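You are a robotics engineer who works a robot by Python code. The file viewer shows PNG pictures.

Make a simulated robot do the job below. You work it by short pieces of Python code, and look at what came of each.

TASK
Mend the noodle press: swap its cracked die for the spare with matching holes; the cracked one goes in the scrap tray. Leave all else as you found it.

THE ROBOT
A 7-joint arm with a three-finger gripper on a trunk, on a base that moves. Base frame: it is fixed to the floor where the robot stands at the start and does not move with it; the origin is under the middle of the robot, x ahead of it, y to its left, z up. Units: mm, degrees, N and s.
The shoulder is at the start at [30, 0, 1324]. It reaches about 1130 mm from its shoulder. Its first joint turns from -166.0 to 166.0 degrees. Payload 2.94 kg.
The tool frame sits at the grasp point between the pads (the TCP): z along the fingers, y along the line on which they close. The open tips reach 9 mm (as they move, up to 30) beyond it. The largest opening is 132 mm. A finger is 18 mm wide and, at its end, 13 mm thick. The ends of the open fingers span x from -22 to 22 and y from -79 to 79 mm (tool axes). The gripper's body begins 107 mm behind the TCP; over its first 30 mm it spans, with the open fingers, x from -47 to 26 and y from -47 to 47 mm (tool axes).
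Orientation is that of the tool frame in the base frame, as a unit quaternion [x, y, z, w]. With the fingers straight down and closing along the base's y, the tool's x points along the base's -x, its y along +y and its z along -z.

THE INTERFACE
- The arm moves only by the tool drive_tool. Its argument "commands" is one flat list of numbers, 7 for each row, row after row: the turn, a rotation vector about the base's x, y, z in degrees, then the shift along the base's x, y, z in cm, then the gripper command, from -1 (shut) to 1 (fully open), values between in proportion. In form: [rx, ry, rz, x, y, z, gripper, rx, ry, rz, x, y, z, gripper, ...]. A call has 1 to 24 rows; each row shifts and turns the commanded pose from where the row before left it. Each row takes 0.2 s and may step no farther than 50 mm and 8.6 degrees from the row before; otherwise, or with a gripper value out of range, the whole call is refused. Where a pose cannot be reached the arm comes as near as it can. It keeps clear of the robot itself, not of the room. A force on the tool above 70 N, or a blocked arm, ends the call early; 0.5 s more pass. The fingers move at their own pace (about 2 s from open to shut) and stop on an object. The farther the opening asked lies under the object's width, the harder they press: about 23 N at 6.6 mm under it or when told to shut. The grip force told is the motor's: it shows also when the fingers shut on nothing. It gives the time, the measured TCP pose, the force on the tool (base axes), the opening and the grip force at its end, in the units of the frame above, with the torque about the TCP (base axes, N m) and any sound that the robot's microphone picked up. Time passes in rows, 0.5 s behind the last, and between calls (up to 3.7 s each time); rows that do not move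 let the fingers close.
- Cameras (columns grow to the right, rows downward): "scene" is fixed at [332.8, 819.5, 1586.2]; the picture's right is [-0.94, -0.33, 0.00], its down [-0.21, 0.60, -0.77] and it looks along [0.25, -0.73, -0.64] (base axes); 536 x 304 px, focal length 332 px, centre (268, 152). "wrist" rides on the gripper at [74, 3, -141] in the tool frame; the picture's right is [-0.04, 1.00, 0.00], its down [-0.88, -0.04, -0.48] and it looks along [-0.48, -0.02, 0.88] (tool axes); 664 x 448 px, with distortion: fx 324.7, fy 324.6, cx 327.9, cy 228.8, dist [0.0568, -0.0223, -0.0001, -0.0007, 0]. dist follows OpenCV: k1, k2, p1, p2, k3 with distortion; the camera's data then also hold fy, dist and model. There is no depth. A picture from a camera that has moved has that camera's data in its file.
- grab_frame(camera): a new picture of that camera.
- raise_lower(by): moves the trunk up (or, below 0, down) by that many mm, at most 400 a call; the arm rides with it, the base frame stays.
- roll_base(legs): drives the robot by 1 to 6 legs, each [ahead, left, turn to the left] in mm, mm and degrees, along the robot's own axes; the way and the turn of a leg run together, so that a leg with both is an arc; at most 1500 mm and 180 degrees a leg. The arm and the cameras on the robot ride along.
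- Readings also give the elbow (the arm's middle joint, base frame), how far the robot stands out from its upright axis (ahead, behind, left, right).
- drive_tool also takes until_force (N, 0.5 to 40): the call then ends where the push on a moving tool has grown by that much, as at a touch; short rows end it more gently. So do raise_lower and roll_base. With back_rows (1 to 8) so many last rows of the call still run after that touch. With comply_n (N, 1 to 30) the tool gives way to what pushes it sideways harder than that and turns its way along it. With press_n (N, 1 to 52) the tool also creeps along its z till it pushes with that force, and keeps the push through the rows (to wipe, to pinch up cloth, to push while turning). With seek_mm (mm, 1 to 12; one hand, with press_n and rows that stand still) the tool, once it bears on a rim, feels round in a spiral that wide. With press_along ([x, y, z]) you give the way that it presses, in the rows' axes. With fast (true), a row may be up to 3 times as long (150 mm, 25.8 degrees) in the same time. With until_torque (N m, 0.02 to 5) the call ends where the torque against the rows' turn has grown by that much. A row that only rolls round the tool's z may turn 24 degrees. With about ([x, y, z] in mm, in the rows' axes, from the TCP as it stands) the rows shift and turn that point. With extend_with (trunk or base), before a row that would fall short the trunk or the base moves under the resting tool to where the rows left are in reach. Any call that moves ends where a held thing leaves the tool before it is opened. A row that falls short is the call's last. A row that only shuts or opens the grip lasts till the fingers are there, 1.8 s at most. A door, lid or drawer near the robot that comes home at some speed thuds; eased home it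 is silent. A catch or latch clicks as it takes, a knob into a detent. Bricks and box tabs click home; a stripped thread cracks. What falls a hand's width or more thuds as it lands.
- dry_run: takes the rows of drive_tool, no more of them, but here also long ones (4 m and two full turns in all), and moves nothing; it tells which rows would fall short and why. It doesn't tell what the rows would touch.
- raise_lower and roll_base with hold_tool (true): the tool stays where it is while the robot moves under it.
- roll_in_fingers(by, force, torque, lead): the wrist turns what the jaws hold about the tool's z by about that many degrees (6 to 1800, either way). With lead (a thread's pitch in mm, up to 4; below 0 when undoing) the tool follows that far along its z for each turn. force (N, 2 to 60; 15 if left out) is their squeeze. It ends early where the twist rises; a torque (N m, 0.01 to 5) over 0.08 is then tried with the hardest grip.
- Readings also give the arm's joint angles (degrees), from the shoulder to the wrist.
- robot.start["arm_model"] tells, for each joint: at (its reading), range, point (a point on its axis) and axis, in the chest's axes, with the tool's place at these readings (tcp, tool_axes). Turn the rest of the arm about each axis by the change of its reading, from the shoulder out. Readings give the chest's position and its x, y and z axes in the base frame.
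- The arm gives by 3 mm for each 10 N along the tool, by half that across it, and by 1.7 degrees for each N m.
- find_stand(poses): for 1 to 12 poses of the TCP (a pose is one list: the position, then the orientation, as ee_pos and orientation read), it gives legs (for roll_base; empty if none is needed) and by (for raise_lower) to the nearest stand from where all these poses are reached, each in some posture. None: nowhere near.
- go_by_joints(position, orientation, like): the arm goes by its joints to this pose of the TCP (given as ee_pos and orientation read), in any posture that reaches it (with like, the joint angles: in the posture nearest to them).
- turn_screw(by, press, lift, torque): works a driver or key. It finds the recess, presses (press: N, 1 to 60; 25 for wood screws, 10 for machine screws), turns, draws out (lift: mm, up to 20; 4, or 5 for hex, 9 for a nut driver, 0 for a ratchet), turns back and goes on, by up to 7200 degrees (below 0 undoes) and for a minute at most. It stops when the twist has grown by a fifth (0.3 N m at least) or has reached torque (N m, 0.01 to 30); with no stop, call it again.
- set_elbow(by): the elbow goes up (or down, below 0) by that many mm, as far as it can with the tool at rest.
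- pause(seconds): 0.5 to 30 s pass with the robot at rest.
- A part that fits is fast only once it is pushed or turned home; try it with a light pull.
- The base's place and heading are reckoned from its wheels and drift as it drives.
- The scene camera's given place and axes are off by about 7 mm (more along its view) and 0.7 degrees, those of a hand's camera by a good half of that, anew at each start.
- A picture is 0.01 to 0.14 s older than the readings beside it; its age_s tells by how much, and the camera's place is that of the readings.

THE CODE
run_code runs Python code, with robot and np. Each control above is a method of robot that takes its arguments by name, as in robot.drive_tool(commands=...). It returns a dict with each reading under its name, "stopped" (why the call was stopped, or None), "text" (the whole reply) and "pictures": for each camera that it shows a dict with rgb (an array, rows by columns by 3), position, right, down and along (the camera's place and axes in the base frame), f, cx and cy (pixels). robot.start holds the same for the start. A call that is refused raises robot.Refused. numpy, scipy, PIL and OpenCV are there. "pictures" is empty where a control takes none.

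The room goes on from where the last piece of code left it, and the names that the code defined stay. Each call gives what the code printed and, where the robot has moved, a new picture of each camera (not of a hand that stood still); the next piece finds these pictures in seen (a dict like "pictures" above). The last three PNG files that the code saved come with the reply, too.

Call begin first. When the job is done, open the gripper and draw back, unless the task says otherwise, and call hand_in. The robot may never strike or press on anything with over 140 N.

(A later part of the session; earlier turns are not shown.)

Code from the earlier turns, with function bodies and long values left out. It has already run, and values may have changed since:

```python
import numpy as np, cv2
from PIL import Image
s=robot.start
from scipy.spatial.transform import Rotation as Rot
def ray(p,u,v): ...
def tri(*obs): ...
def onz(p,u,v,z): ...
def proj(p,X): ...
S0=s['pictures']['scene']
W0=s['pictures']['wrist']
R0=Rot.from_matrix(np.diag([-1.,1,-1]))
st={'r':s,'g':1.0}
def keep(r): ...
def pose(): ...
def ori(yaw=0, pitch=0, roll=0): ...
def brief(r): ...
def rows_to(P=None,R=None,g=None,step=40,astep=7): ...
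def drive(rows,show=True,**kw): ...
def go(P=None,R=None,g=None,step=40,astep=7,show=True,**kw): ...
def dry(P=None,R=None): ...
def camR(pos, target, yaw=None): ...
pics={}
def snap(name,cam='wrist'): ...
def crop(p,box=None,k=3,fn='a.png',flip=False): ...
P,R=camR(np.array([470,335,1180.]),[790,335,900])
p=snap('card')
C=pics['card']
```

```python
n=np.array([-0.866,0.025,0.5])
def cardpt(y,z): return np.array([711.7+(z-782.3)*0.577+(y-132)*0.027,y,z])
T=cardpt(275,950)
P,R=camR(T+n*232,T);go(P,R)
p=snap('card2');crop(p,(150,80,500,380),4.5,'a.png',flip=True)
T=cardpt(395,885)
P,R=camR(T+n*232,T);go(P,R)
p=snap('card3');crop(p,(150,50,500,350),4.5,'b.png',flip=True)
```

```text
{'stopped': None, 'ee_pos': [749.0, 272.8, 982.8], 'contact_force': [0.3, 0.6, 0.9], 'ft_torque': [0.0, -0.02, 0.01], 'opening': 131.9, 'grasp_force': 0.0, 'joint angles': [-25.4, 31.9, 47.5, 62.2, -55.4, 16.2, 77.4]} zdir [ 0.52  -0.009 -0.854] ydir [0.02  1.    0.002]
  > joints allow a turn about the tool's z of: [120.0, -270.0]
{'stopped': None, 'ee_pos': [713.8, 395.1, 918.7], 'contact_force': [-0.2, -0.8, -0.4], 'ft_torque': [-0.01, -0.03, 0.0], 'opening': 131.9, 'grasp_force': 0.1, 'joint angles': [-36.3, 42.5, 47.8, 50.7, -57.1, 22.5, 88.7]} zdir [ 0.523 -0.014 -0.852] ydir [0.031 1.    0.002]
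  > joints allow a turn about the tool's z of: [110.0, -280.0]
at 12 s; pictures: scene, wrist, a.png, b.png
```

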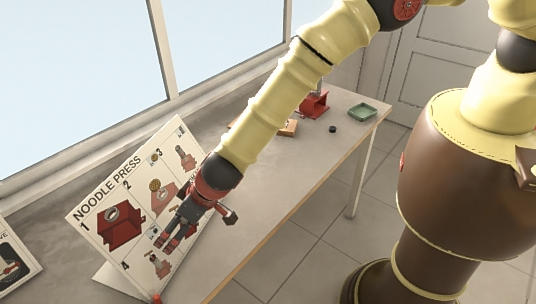

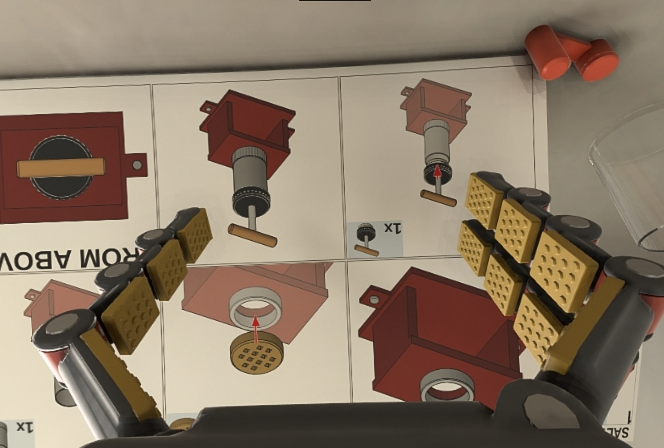

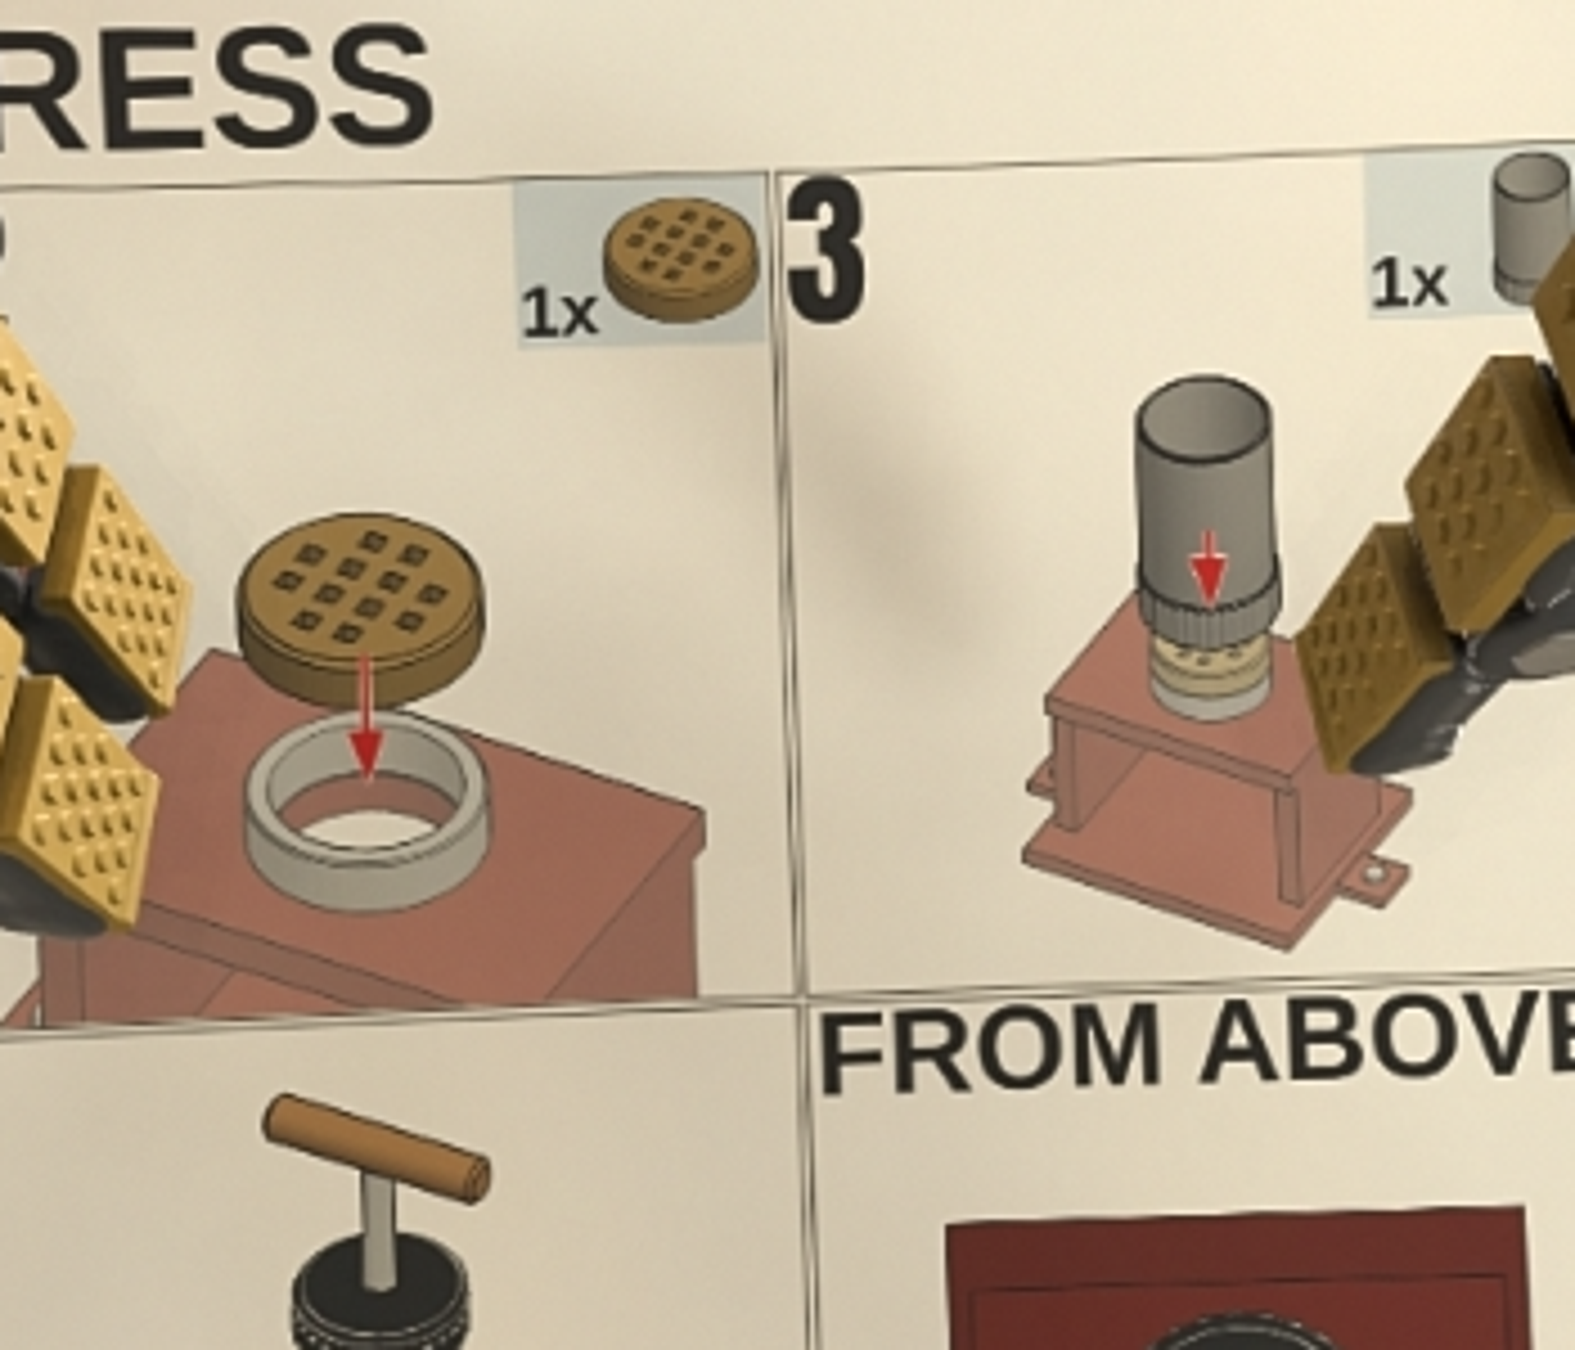

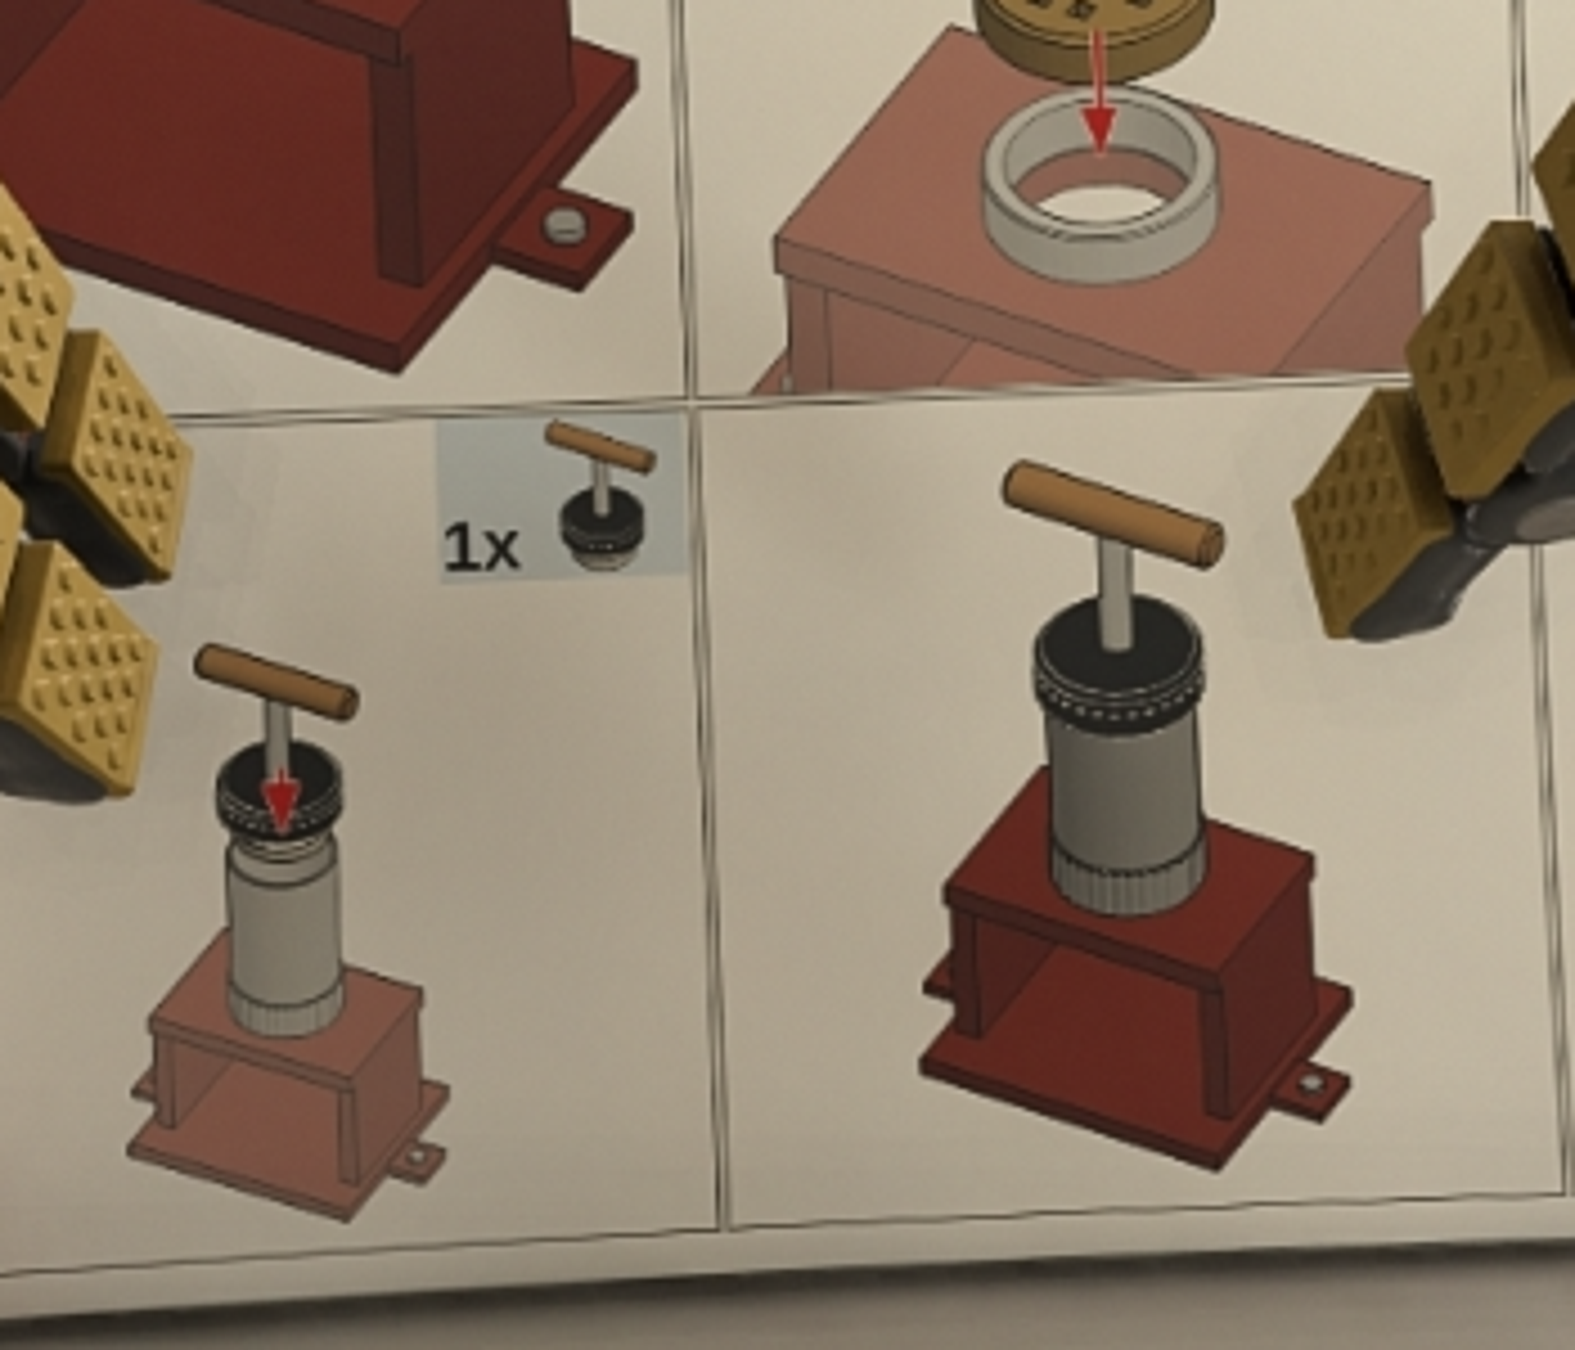

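```python
go([580,330,1090],ori(0,15),show=False)
go([480,-100,1180],ori(0),show=False)
YAW=-20.5
e1=np.array([np.cos(np.radians(YAW)),np.sin(np.radians(YAW)),0]);e2=np.array([-e1[1],e1[0],0]);ez=np.array([0,0,1.])
PC=np.array([555,-447,0.])
T=PC+ez*920
P,R=camR(T-e1*270+ez*150,T);print(P)
dry(P+ez*100,R)
```

```text
[ 430.39736086 -403.61581029  990.71033397]
every row is in reach
at 17 s; pictures: scene, wrist
```

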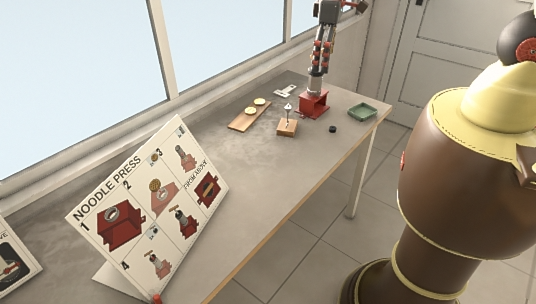

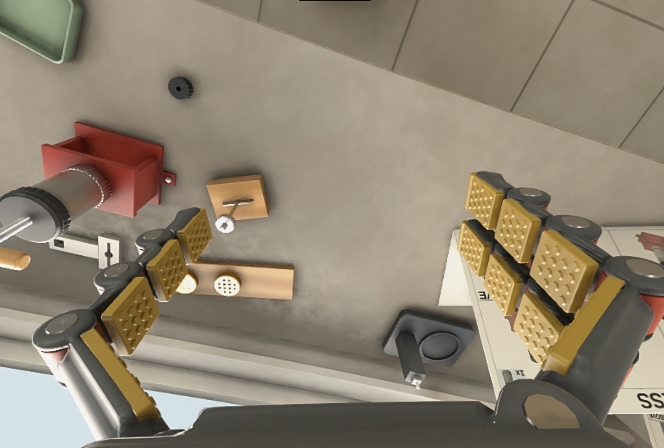

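```python
pics['w2']=seen['wrist']
go(P+ez*100,R,show=False);go(P,R)
p=snap('side1');crop(p,(200,90,460,400),4.5,'a.png',flip=True)
```

```text
{'stopped': None, 'ee_pos': [433.0, -401.4, 990.4], 'contact_force': [0.7, -0.6, 0.5], 'ft_torque': [0.03, 0.01, -0.02], 'opening': 131.9, 'grasp_force': 0.1, 'joint angles': [52.8, -10.4, 84.9, 73.7, 77.5, 17.1, -104.8]} zdir [ 0.498 -0.185 -0.847] ydir [0.353 0.935 0.003]
  > joints allow a turn about the tool's z of: [340.0, -70.0]
at 22 s; pictures: scene, wrist, a.png
```

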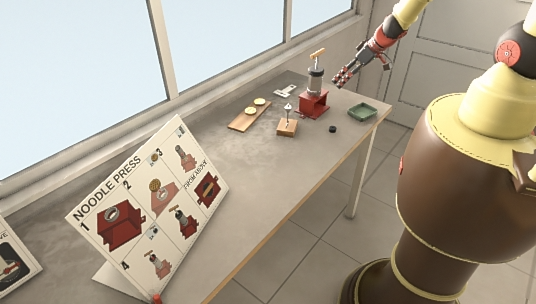

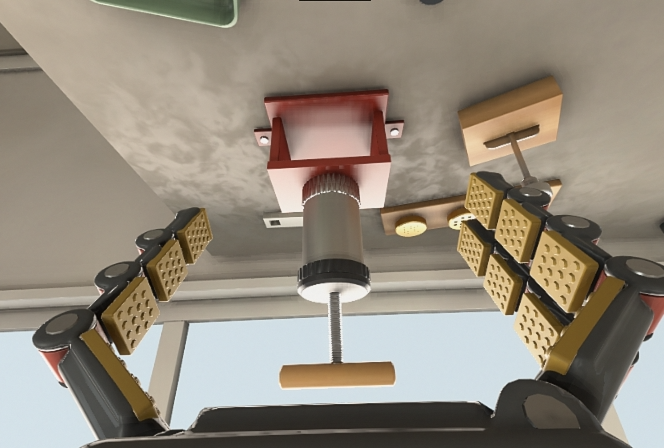

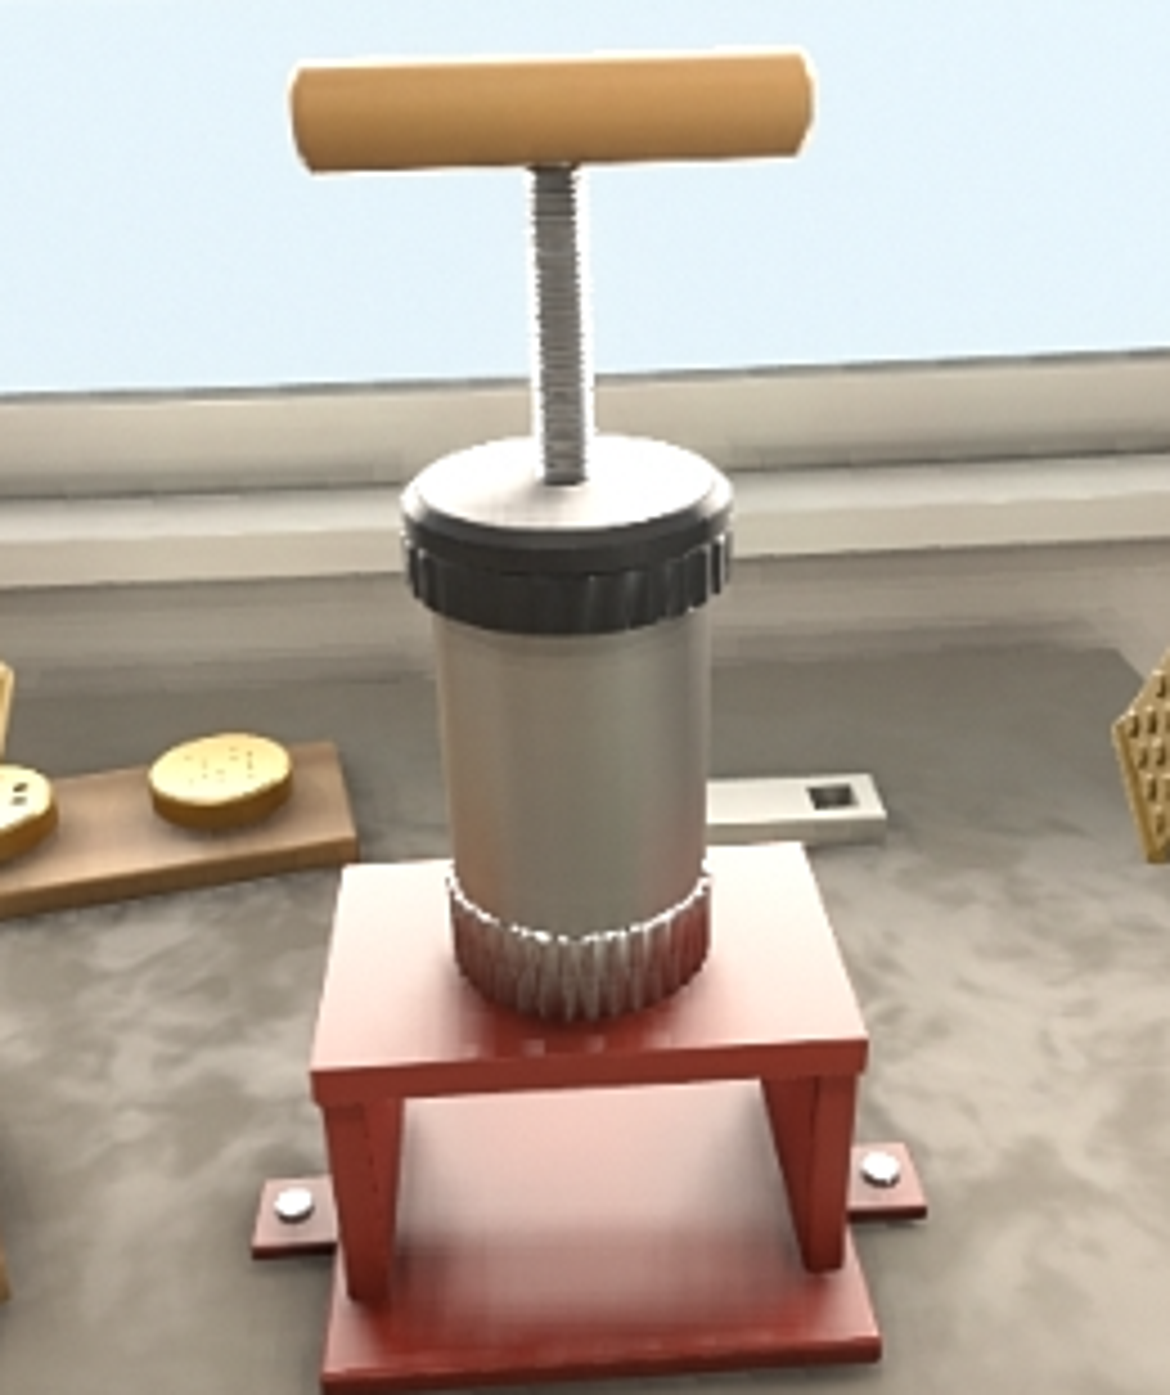

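```python
def snap(name,cam='wrist'):
    r=robot.grab_frame(camera=cam);p=r['pictures'][cam]
    p['tcp']=np.array(st['r']['ee_pos']);p['q']=np.array(st['r']['orientation'])
    pics[name]=p;return p
def grid(p,box,k=5,fn='a.png',step=10,pts=None):
    from PIL import ImageDraw
    im=Image.fromarray(p['rgb']).crop(box);im=im.resize((int(im.width*k),int(im.height*k)),Image.BICUBIC)
    d=ImageDraw.Draw(im)
    for u in range((box[0]//step+1)*step,box[2],step):
        x=(u-box[0]+.5)*k;d.line([x,0,x,8],fill=(255,0,0));d.text((x-8,10),str(u),fill=(0,0,255))
    for v in range((box[1]//step+1)*step,box[3],step):
        y=(v-box[1]+.5)*k;d.line([0,y,8,y],fill=(255,0,0));d.text((10,y-5),str(v),fill=(0,0,255))
    if pts is not None:
        for u,v in pts:
            x=(u-box[0]+.5)*k;y=(v-box[1]+.5)*k;d.ellipse([x-1.5,y-1.5,x+1.5,y+1.5],fill=(0,255,0))
    im.save(fn)
go([430,-400,1130],ori(YAW,10),show=False)
go([560,-440,1130],ori(YAW,0));snap('t0')
go(PC+ez*1130+e2*90,ori(YAW-90,0));snap('t1')
go(PC+ez*1130+e1*90,ori(YAW-150,0));snap('t2')
crop(pics['t0'],None,2,'a.png');crop(pics['t1'],None,2,'b.png');crop(pics['t2'],None,2,'c.png')
```

```text
{'stopped': None, 'ee_pos': [561.6, -440.1, 1129.6], 'contact_force': [0.0, 0.1, -0.5], 'ft_torque': [0.02, -0.02, -0.02], 'opening': 131.9, 'grasp_force': 0.1, 'joint angles': [39.7, 26.4, 37.1, 61.0, 0.1, 55.2, -19.5]} zdir [ 0.  0. -1.] ydir [0.347 0.938 0.   ]
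  > joints allow a turn about the tool's z of: [190.0, -150.0]
{'stopped': None, 'ee_pos': [584.4, -361.0, 1130.4], 'contact_force': [0.3, 0.3, -0.2], 'ft_torque': [0.0, 0.04, 0.02], 'opening': 131.9, 'grasp_force': 0.1, 'joint angles': [33.2, 22.1, 38.4, 65.9, 0.1, 53.4, 77.2]} zdir [-0.003  0.001 -1.   ] ydir [ 0.937 -0.351 -0.003]
  > joints allow a turn about the tool's z of: [90.0, -250.0]
{'stopped': None, 'ee_pos': [641.6, -479.3, 1129.7], 'contact_force': [-0.4, -0.2, 0.9], 'ft_torque': [0.01, -0.04, 0.06], 'opening': 131.9, 'grasp_force': 0.1, 'joint angles': [38.1, 42.6, 26.1, 45.4, -0.2, 65.8, 132.3]} zdir [-0.004 -0.002 -1.   ] ydir [ 0.171 -0.985  0.002]
  > joints allow a turn about the tool's z of: [40.0, -300.0]
at 32 s; pictures: scene, wrist, a.png, b.png, c.png
```

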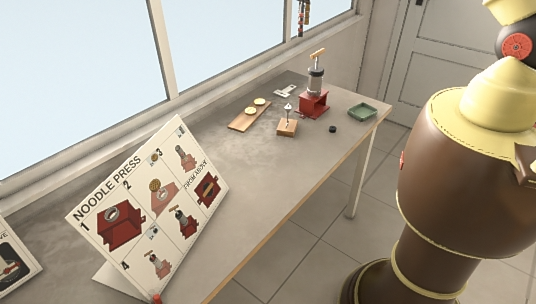

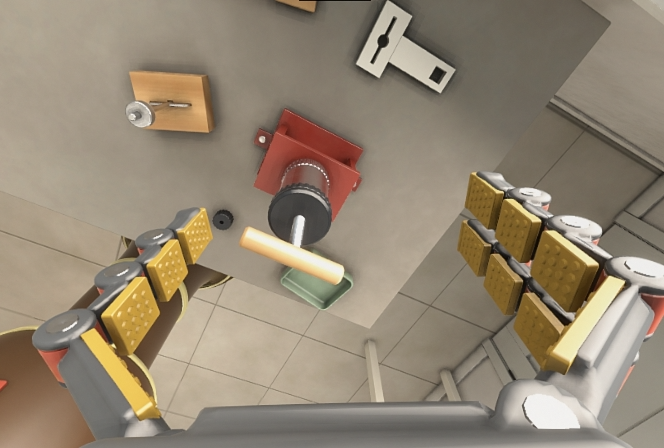

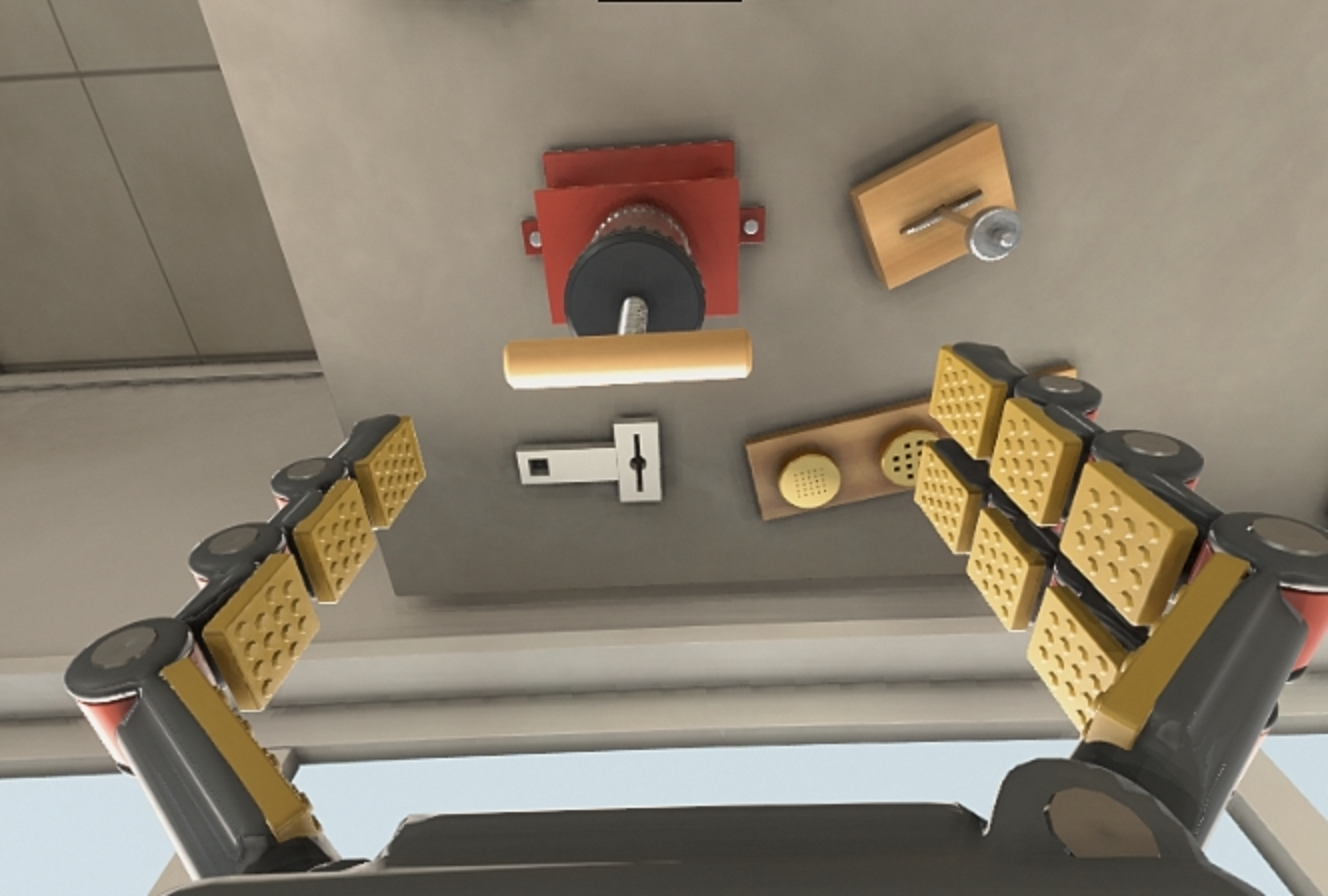

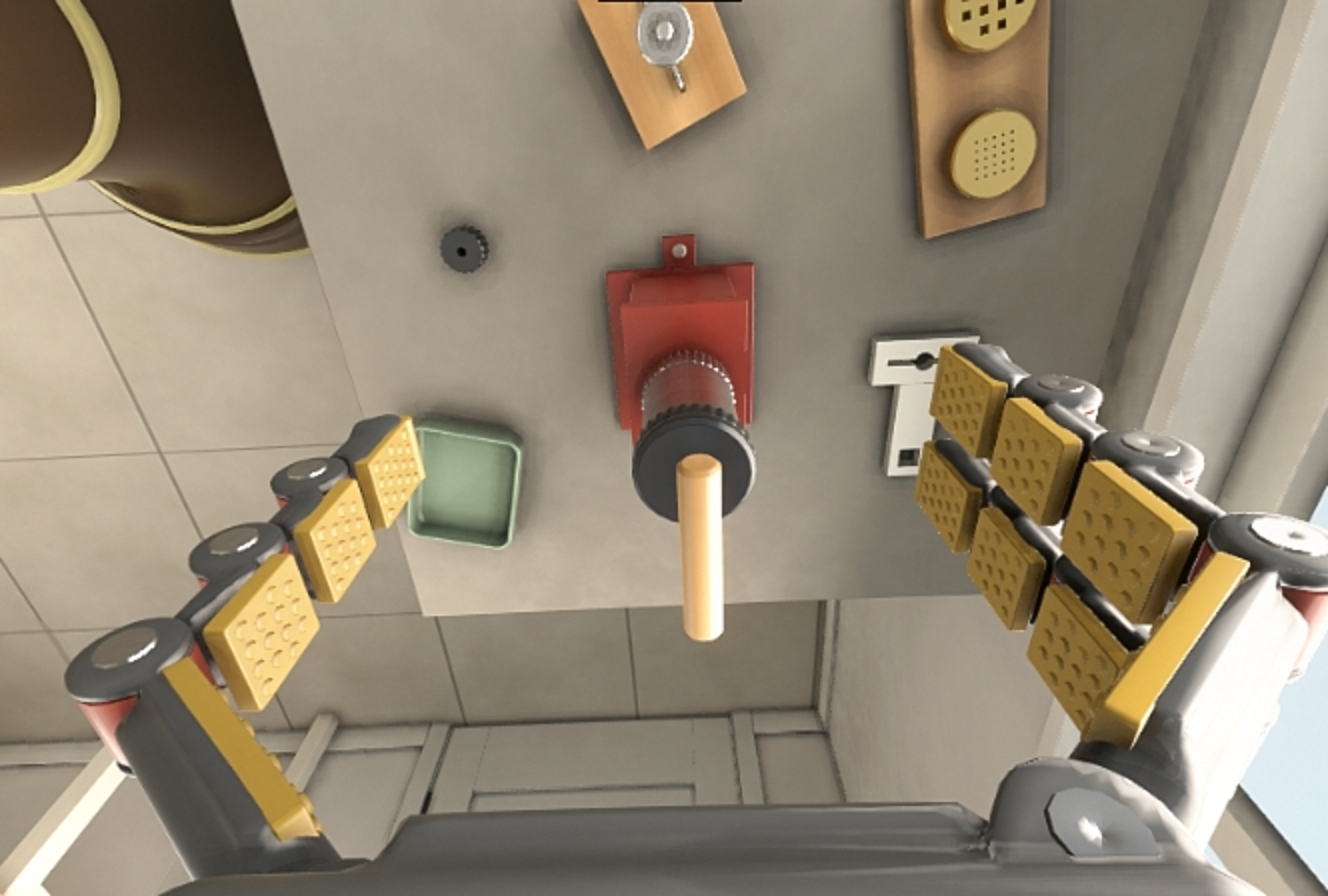

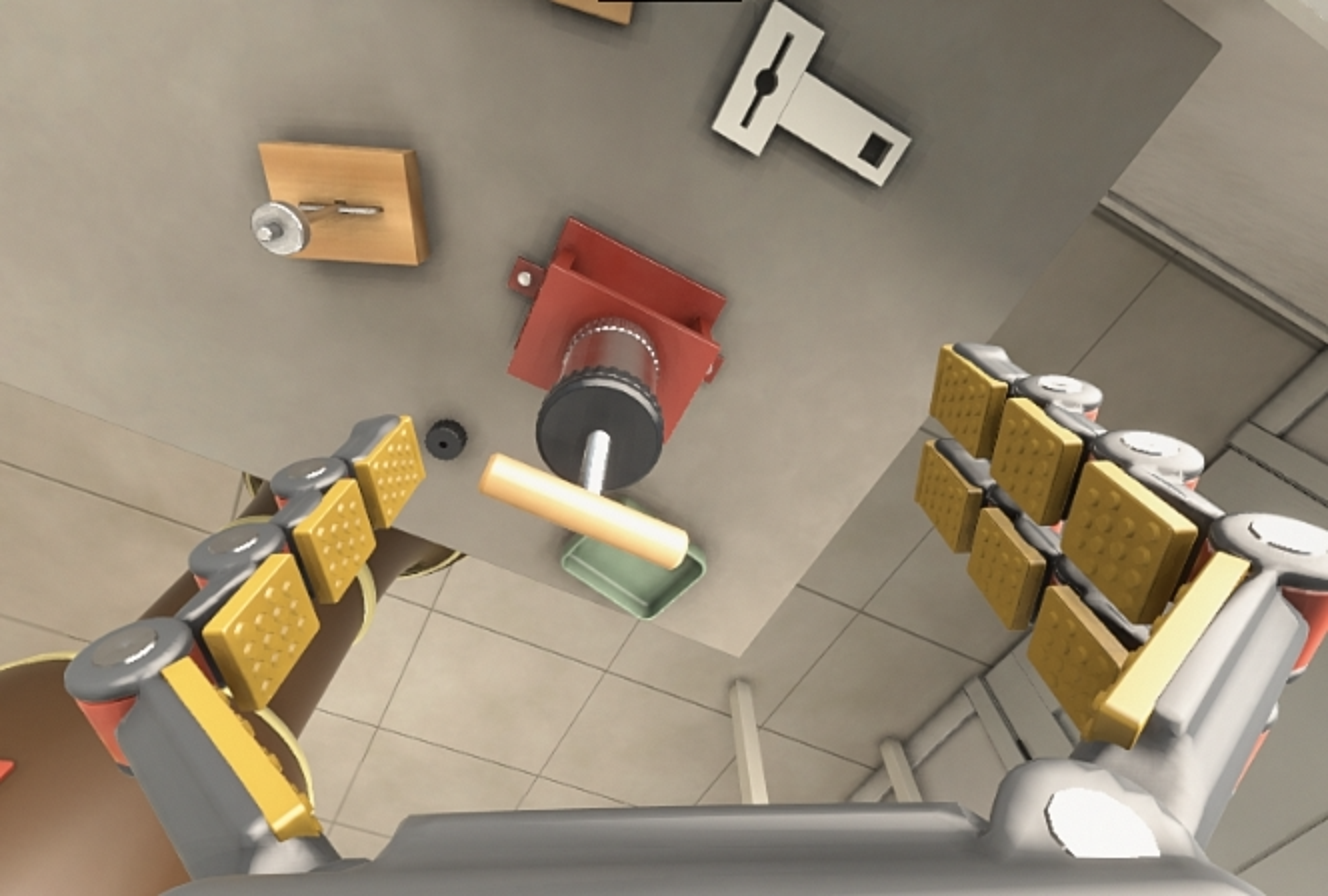

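```python
from scipy.optimize import least_squares
h=lambda x,y:(x/2-.5,y/2-.5)
f1=lambda x,y:((1593-x)/2.4-.5,(1075-y)/2.4-.5)
f2=lambda x,y:(200+(1170-x)/4.5-.5,90+(1395-y)/4.5-.5)
F={'boltL':{'t0':h(751,227),'t1':h(679.5,250.5),'t2':h(524.5,279),'w1':f1(692,533),'side1':f2(294,1204)},
'boltR':{'t0':h(535.5,239),'w1':f1(899,525),'side1':f2(880,1168)},
'knob':{'t1':h(461,251.5),'t2':h(443,444.5),'w1':f1(667,742)},
'sq':{'t0':h(540,466.5),'t1':h(908,457),'t2':h(875,150),'w1':f1(907,330),'side1':f2(832,796)},
'rh':{'t0':h(638.5,463.5),'t1':h(924.5,361),'t2':h(766,81)},
'tc':{'t1':h(423,616),'t2':h(739,656),'w1':f1(1268,929)},
'tb':{'t0':h(396,596),'t2':h(1221,45),'w1':f1(1063,218)},
'dieS':{'t0':h(810,481),'t1':h(993.5,154),'w1':f1(635.5,311),'side1':f2(221,770)},
'topFL':{'t0':h(738,179),'t1':h(621,306),'t2':h(508,371),'w1':f1(702,530),'side1':f2(311,1072)},
'topFR':{'t0':h(535,190),'w1':f1(891,525),'side1':f2(868,1039)},
'topBL':{'t0':h(738,314),'t1':h(747,301),'t2':h(553,263),'w1':f1(705,426),'side1':f2(343,867)},
'topBR':{'t0':h(553,323),'t2':h(720,346),'w1':f1(882,421),'side1':f2(804,842)},
'capc':{'t0':h(635,291),'t1':h(694.5,469),'t2':h(600,433),'w1':f1(794,358),'side1':f2(567,480)},
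'hand':{'t0':h(628,358.5),'t2':h(584,511),'w1':f1(793,256),'side1':f2(553,110)},
}
def corr(p,c):
    M=np.stack([p['right'],p['down'],p['along']],1).astype(float)
    U,_,Vt=np.linalg.svd(M);M=U@Vt
    q=dict(p);q['position']=np.array(p['position'])+M@c[:3]
    M2=M@Rot.from_rotvec(c[3:6],degrees=True).as_matrix()
    q['right'],q['down'],q['along']=M2.T
    return q
names=list(F)
X0=np.array([tri(*[(pics[k],*uv) for k,uv in F[n].items()])[0] for n in names])
def res(x):
    c=x[:6];X=x[6:].reshape(-1,3);out=[]
    cp={k:corr(pics[k],c) for k in('t0','t1','t2','w1','side1')}
    for n,Xi in zip(names,X):
        for k,uv in F[n].items(): out+=list(proj(cp[k],Xi)[0]-uv)
    return np.array(out+list(c[:3]/4*.5)+list(c[3:]/.4*.5))
x0=np.r_[np.zeros(6),X0.ravel()]
print('rms0',res(x0).std())
sol=least_squares(res,x0,loss='soft_l1',f_scale=.7)
CAL=sol.x[:6];print(CAL.round(2),res(sol.x).std())
FX=dict(zip(names,sol.x[6:].reshape(-1,3)))
for n,a in zip(names,X0):print(n,a,FX[n].round(1))
```

```text
rms0 1.539287120946951
[-1.75  0.99 -8.24 -0.31 -0.15 -0.24] 0.9094480971514594
boltL [ 590.6 -380.6  783.4] [ 588.9 -380.8  788. ]
boltR [ 537.8 -522.1  785.7] [ 538.  -527.3  786.9]
knob [ 447.6 -321.1  789.9] [ 445.8 -320.6  799.2]
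sq [ 705.2 -609.9  787. ] [ 704.6 -611.6  792.9]
rh [ 734.6 -531.5  789.8] [ 733.8 -530.8  796.2]
tc [ 220.6 -616.1  766.5] [ 220.1 -614.9  778.4]
tb [ 788.6 -816.2  766.3] [ 787.6 -814.9  777.5]
dieS [ 798.9 -400.5  801.1] [ 799.5 -402.   805.5]
topFL [ 547.8 -383.9  860.4] [ 545.9 -384.1  865. ]
topFR [ 506.  -492.2  863.2] [ 505.5 -496.5  865.6]
topBL [ 622.3 -410.5  860.9] [ 621.2 -410.7  865.5]
topBR [ 582.1 -522.   859.7] [ 581.  -523.8  865.2]
capc [ 564.1 -452.5  972.9] [ 564.2 -453.7  978.3]
hand [ 564.5 -452.7 1041.5] [ 563.5 -453.4 1047.9]
at 32 s; pictures: none, as the robot has not moved
```

```python
for n in names:
    print(n,{k:(proj(corr(pics[k],CAL),FX[n])[0]-uv).round(1).tolist() for k,uv in F[n].items()})
for k in('t0','t1','t2'):
    p=pics[k];Rq=Rot.from_quat(p['q']);print(Rq.inv().apply(p['position']-p['tcp']).round(1),Rq.inv().apply(p['along']).round(4),Rq.inv().apply(p['right']).round(4))
go([700,-330,1130],ori(YAW-60,0),show=False)
go([770,-330,1000],ori(YAW,0));snap('d0')
crop(pics['d0'],None,2,'a.png')
```

```text
boltL {'t0': [-0.1, -0.6], 't1': [-0.7, -0.9], 't2': [0.3, -0.4], 'w1': [0.1, 0.4], 'side1': [-0.5, 0.3]}
boltR {'t0': [0.5, -0.1], 'w1': [-0.3, 0.1], 'side1': [-0.2, 0.0]}
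knob {'t1': [-0.4, -0.7], 't2': [0.5, 0.2], 'w1': [-0.2, 0.4]}
sq {'t0': [-0.2, -0.1], 't1': [-0.3, -0.7], 't2': [0.3, 0.1], 'w1': [-0.2, 0.2], 'side1': [0.4, 0.1]}
rh {'t0': [0.3, 0.3], 't1': [-0.2, -0.4], 't2': [0.4, 0.3]}
tc {'t1': [-0.0, -1.0], 't2': [0.1, 0.4], 'w1': [-0.2, 0.2]}
tb {'t0': [0.5, -0.6], 't2': [0.5, 0.3], 'w1': [0.3, 0.1]}
dieS {'t0': [-0.4, 0.1], 't1': [-0.4, -0.4], 'w1': [-0.1, 1.1], 'side1': [0.1, -0.1]}
topFL {'t0': [0.0, -0.1], 't1': [-0.3, -0.8], 't2': [-0.2, -0.1], 'w1': [-0.2, 0.3], 'side1': [-0.6, 0.1]}
topFR {'t0': [-0.1, -0.2], 'w1': [-0.1, 0.7], 'side1': [0.2, -0.2]}
topBL {'t0': [-0.4, 0.1], 't1': [-0.8, -1.7], 't2': [-0.1, -0.2], 'w1': [0.1, 0.3], 'side1': [-0.7, 0.2]}
topBR {'t0': [-0.1, 0.2], 't2': [0.7, 0.8], 'w1': [0.3, 0.3], 'side1': [0.7, -0.5]}
capc {'t0': [0.0, 8.3], 't1': [-0.3, 0.2], 't2': [0.0, 1.0], 'w1': [0.4, 0.3], 'side1': [0.1, -2.0]}
hand {'t0': [0.4, -0.6], 't2': [1.0, -0.0], 'w1': [0.6, 0.4], 'side1': [-0.3, 0.0]}
[  74.1    4.8 -142.7] [-0.4762 -0.0213  0.8791] [-4.390e-02  9.991e-01  4.000e-04]
[  74.6    3.4 -140.9] [-0.4746 -0.0182  0.8801] [-0.0402  0.9992 -0.001 ]
[ 7.470e+01 -1.000e-01 -1.404e+02] [-0.4753 -0.0216  0.8795] [-4.48e-02  9.99e-01  4.00e-04]
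{'stopped': None, 'ee_pos': [770.2, -329.8, 999.4], 'contact_force': [0.1, 0.4, 0.1], 'ft_torque': [0.03, -0.05, 0.01], 'opening': 131.9, 'grasp_force': 0.1, 'joint angles': [24.2, 58.7, 22.5, 37.3, 0.1, 61.0, -3.6]} zdir [ 0.002 -0.    -1.   ] ydir [0.352 0.936 0.   ]
  > joints allow a turn about the tool's z of: [170.0, -160.0]
at 37 s; pictures: scene, wrist, a.png
```

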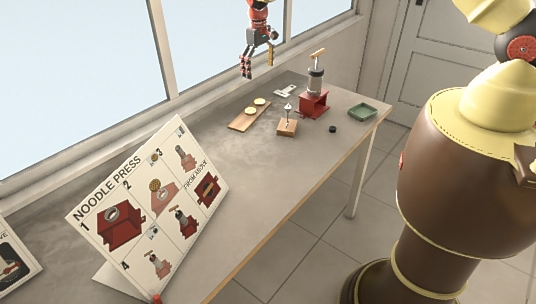

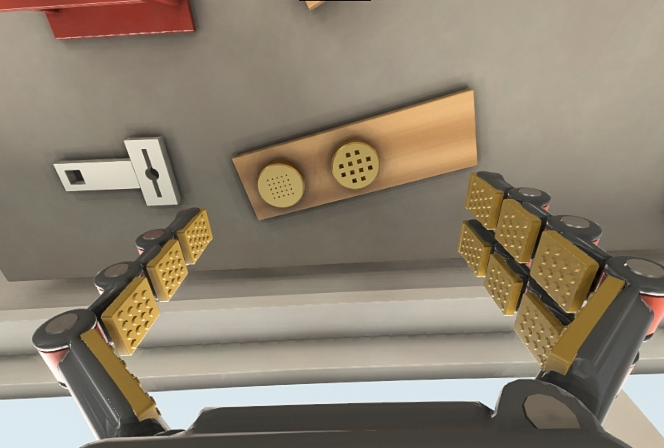

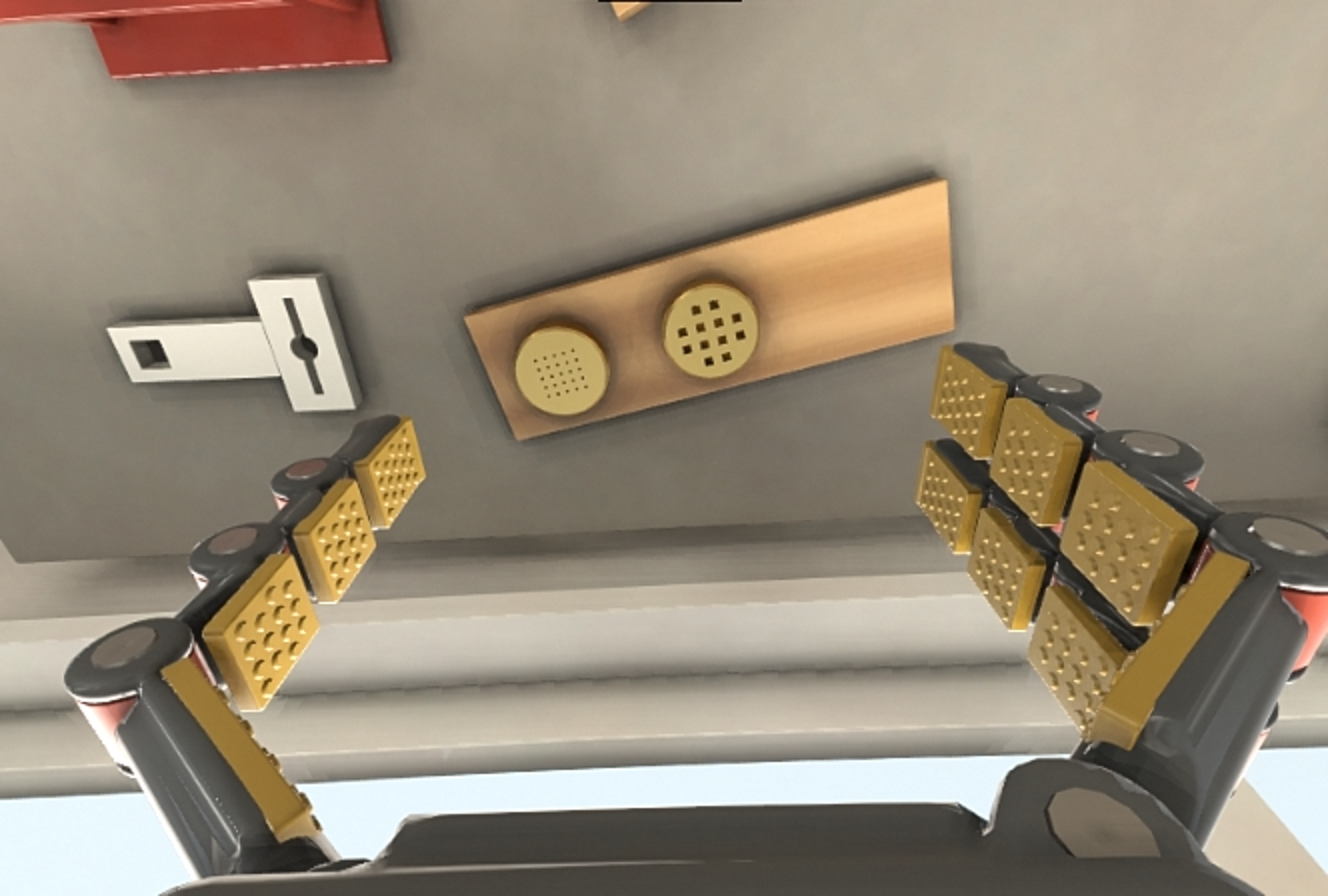

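```python
r=robot.grab_frame(camera='wrist');print(r.keys());print(r['text'])
def settle(t=0.5,show=False):
    r=keep(robot.pause(seconds=t))
    if show:brief(r)
    return r
def snap(name,cam='wrist'):
    settle()
    p=robot.grab_frame(camera=cam)['pictures'][cam]
    p['tcp']=np.array(st['r']['ee_pos']);p['q']=np.array(st['r']['orientation'])
    pics[name]=p;return p
go([800,-335,880],ori(YAW,0));p=snap('d1');brief(st['r'])
Rq=Rot.from_quat(p['q']);print(Rq.inv().apply(p['position']-p['tcp']).round(1))
grid(p,(170,90,470,290),5,'a.png')
go([790,-335,900],ori(YAW,30),show=False)
go([780,-335,850],ori(YAW,35));p=snap('d2')
Rq=Rot.from_quat(p['q']);print(Rq.inv().apply(p['position']-p['tcp']).round(1))
grid(p,(170,90,470,290),5,'b.png')
```

```text
dict_keys(['stopped', 'text', 'taken', 'pictures'])
taken
{'stopped': None, 'ee_pos': [800.7, -333.0, 879.3], 'contact_force': [0.2, 0.1, 0.1], 'ft_torque': [0.01, -0.01, 0.01], 'opening': 131.9, 'grasp_force': 0.0, 'joint angles': [23.5, 84.1, 10.1, 21.0, 0.1, 65.0, -2.8]} zdir [-0.007  0.005 -1.   ] ydir [0.354 0.935 0.002]
  > joints allow a turn about the tool's z of: [170.0, -170.0]
{'stopped': None, 'ee_pos': [801.0, -333.1, 879.2], 'contact_force': [0.3, -0.2, -0.9], 'ft_torque': [-0.01, 0.0, 0.02], 'opening': 131.9, 'grasp_force': 0.1, 'joint angles': [23.5, 84.1, 10.0, 20.9, 0.1, 65.0, -2.8]} zdir [-0.007  0.005 -1.   ] ydir [0.354 0.935 0.002]
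  > mean force: [-0.02, 0.15, -0.06]
[  73.1    4.7 -139.9]
{'stopped': None, 'ee_pos': [777.6, -335.2, 848.7], 'contact_force': [0.4, 0.6, -0.5], 'ft_torque': [-0.03, 0.01, 0.04], 'opening': 131.9, 'grasp_force': 0.0, 'joint angles': [25.1, 47.7, 61.8, 30.2, 27.4, 5.8, -31.2]} zdir [ 0.534 -0.199 -0.821] ydir [ 0.349  0.937 -0.   ]
  > joints allow a turn about the tool's z of: [340.0, -160.0]
[  73.8    4.3 -141.6]
at 44 s; pictures: scene, wrist, a.png, b.png
```

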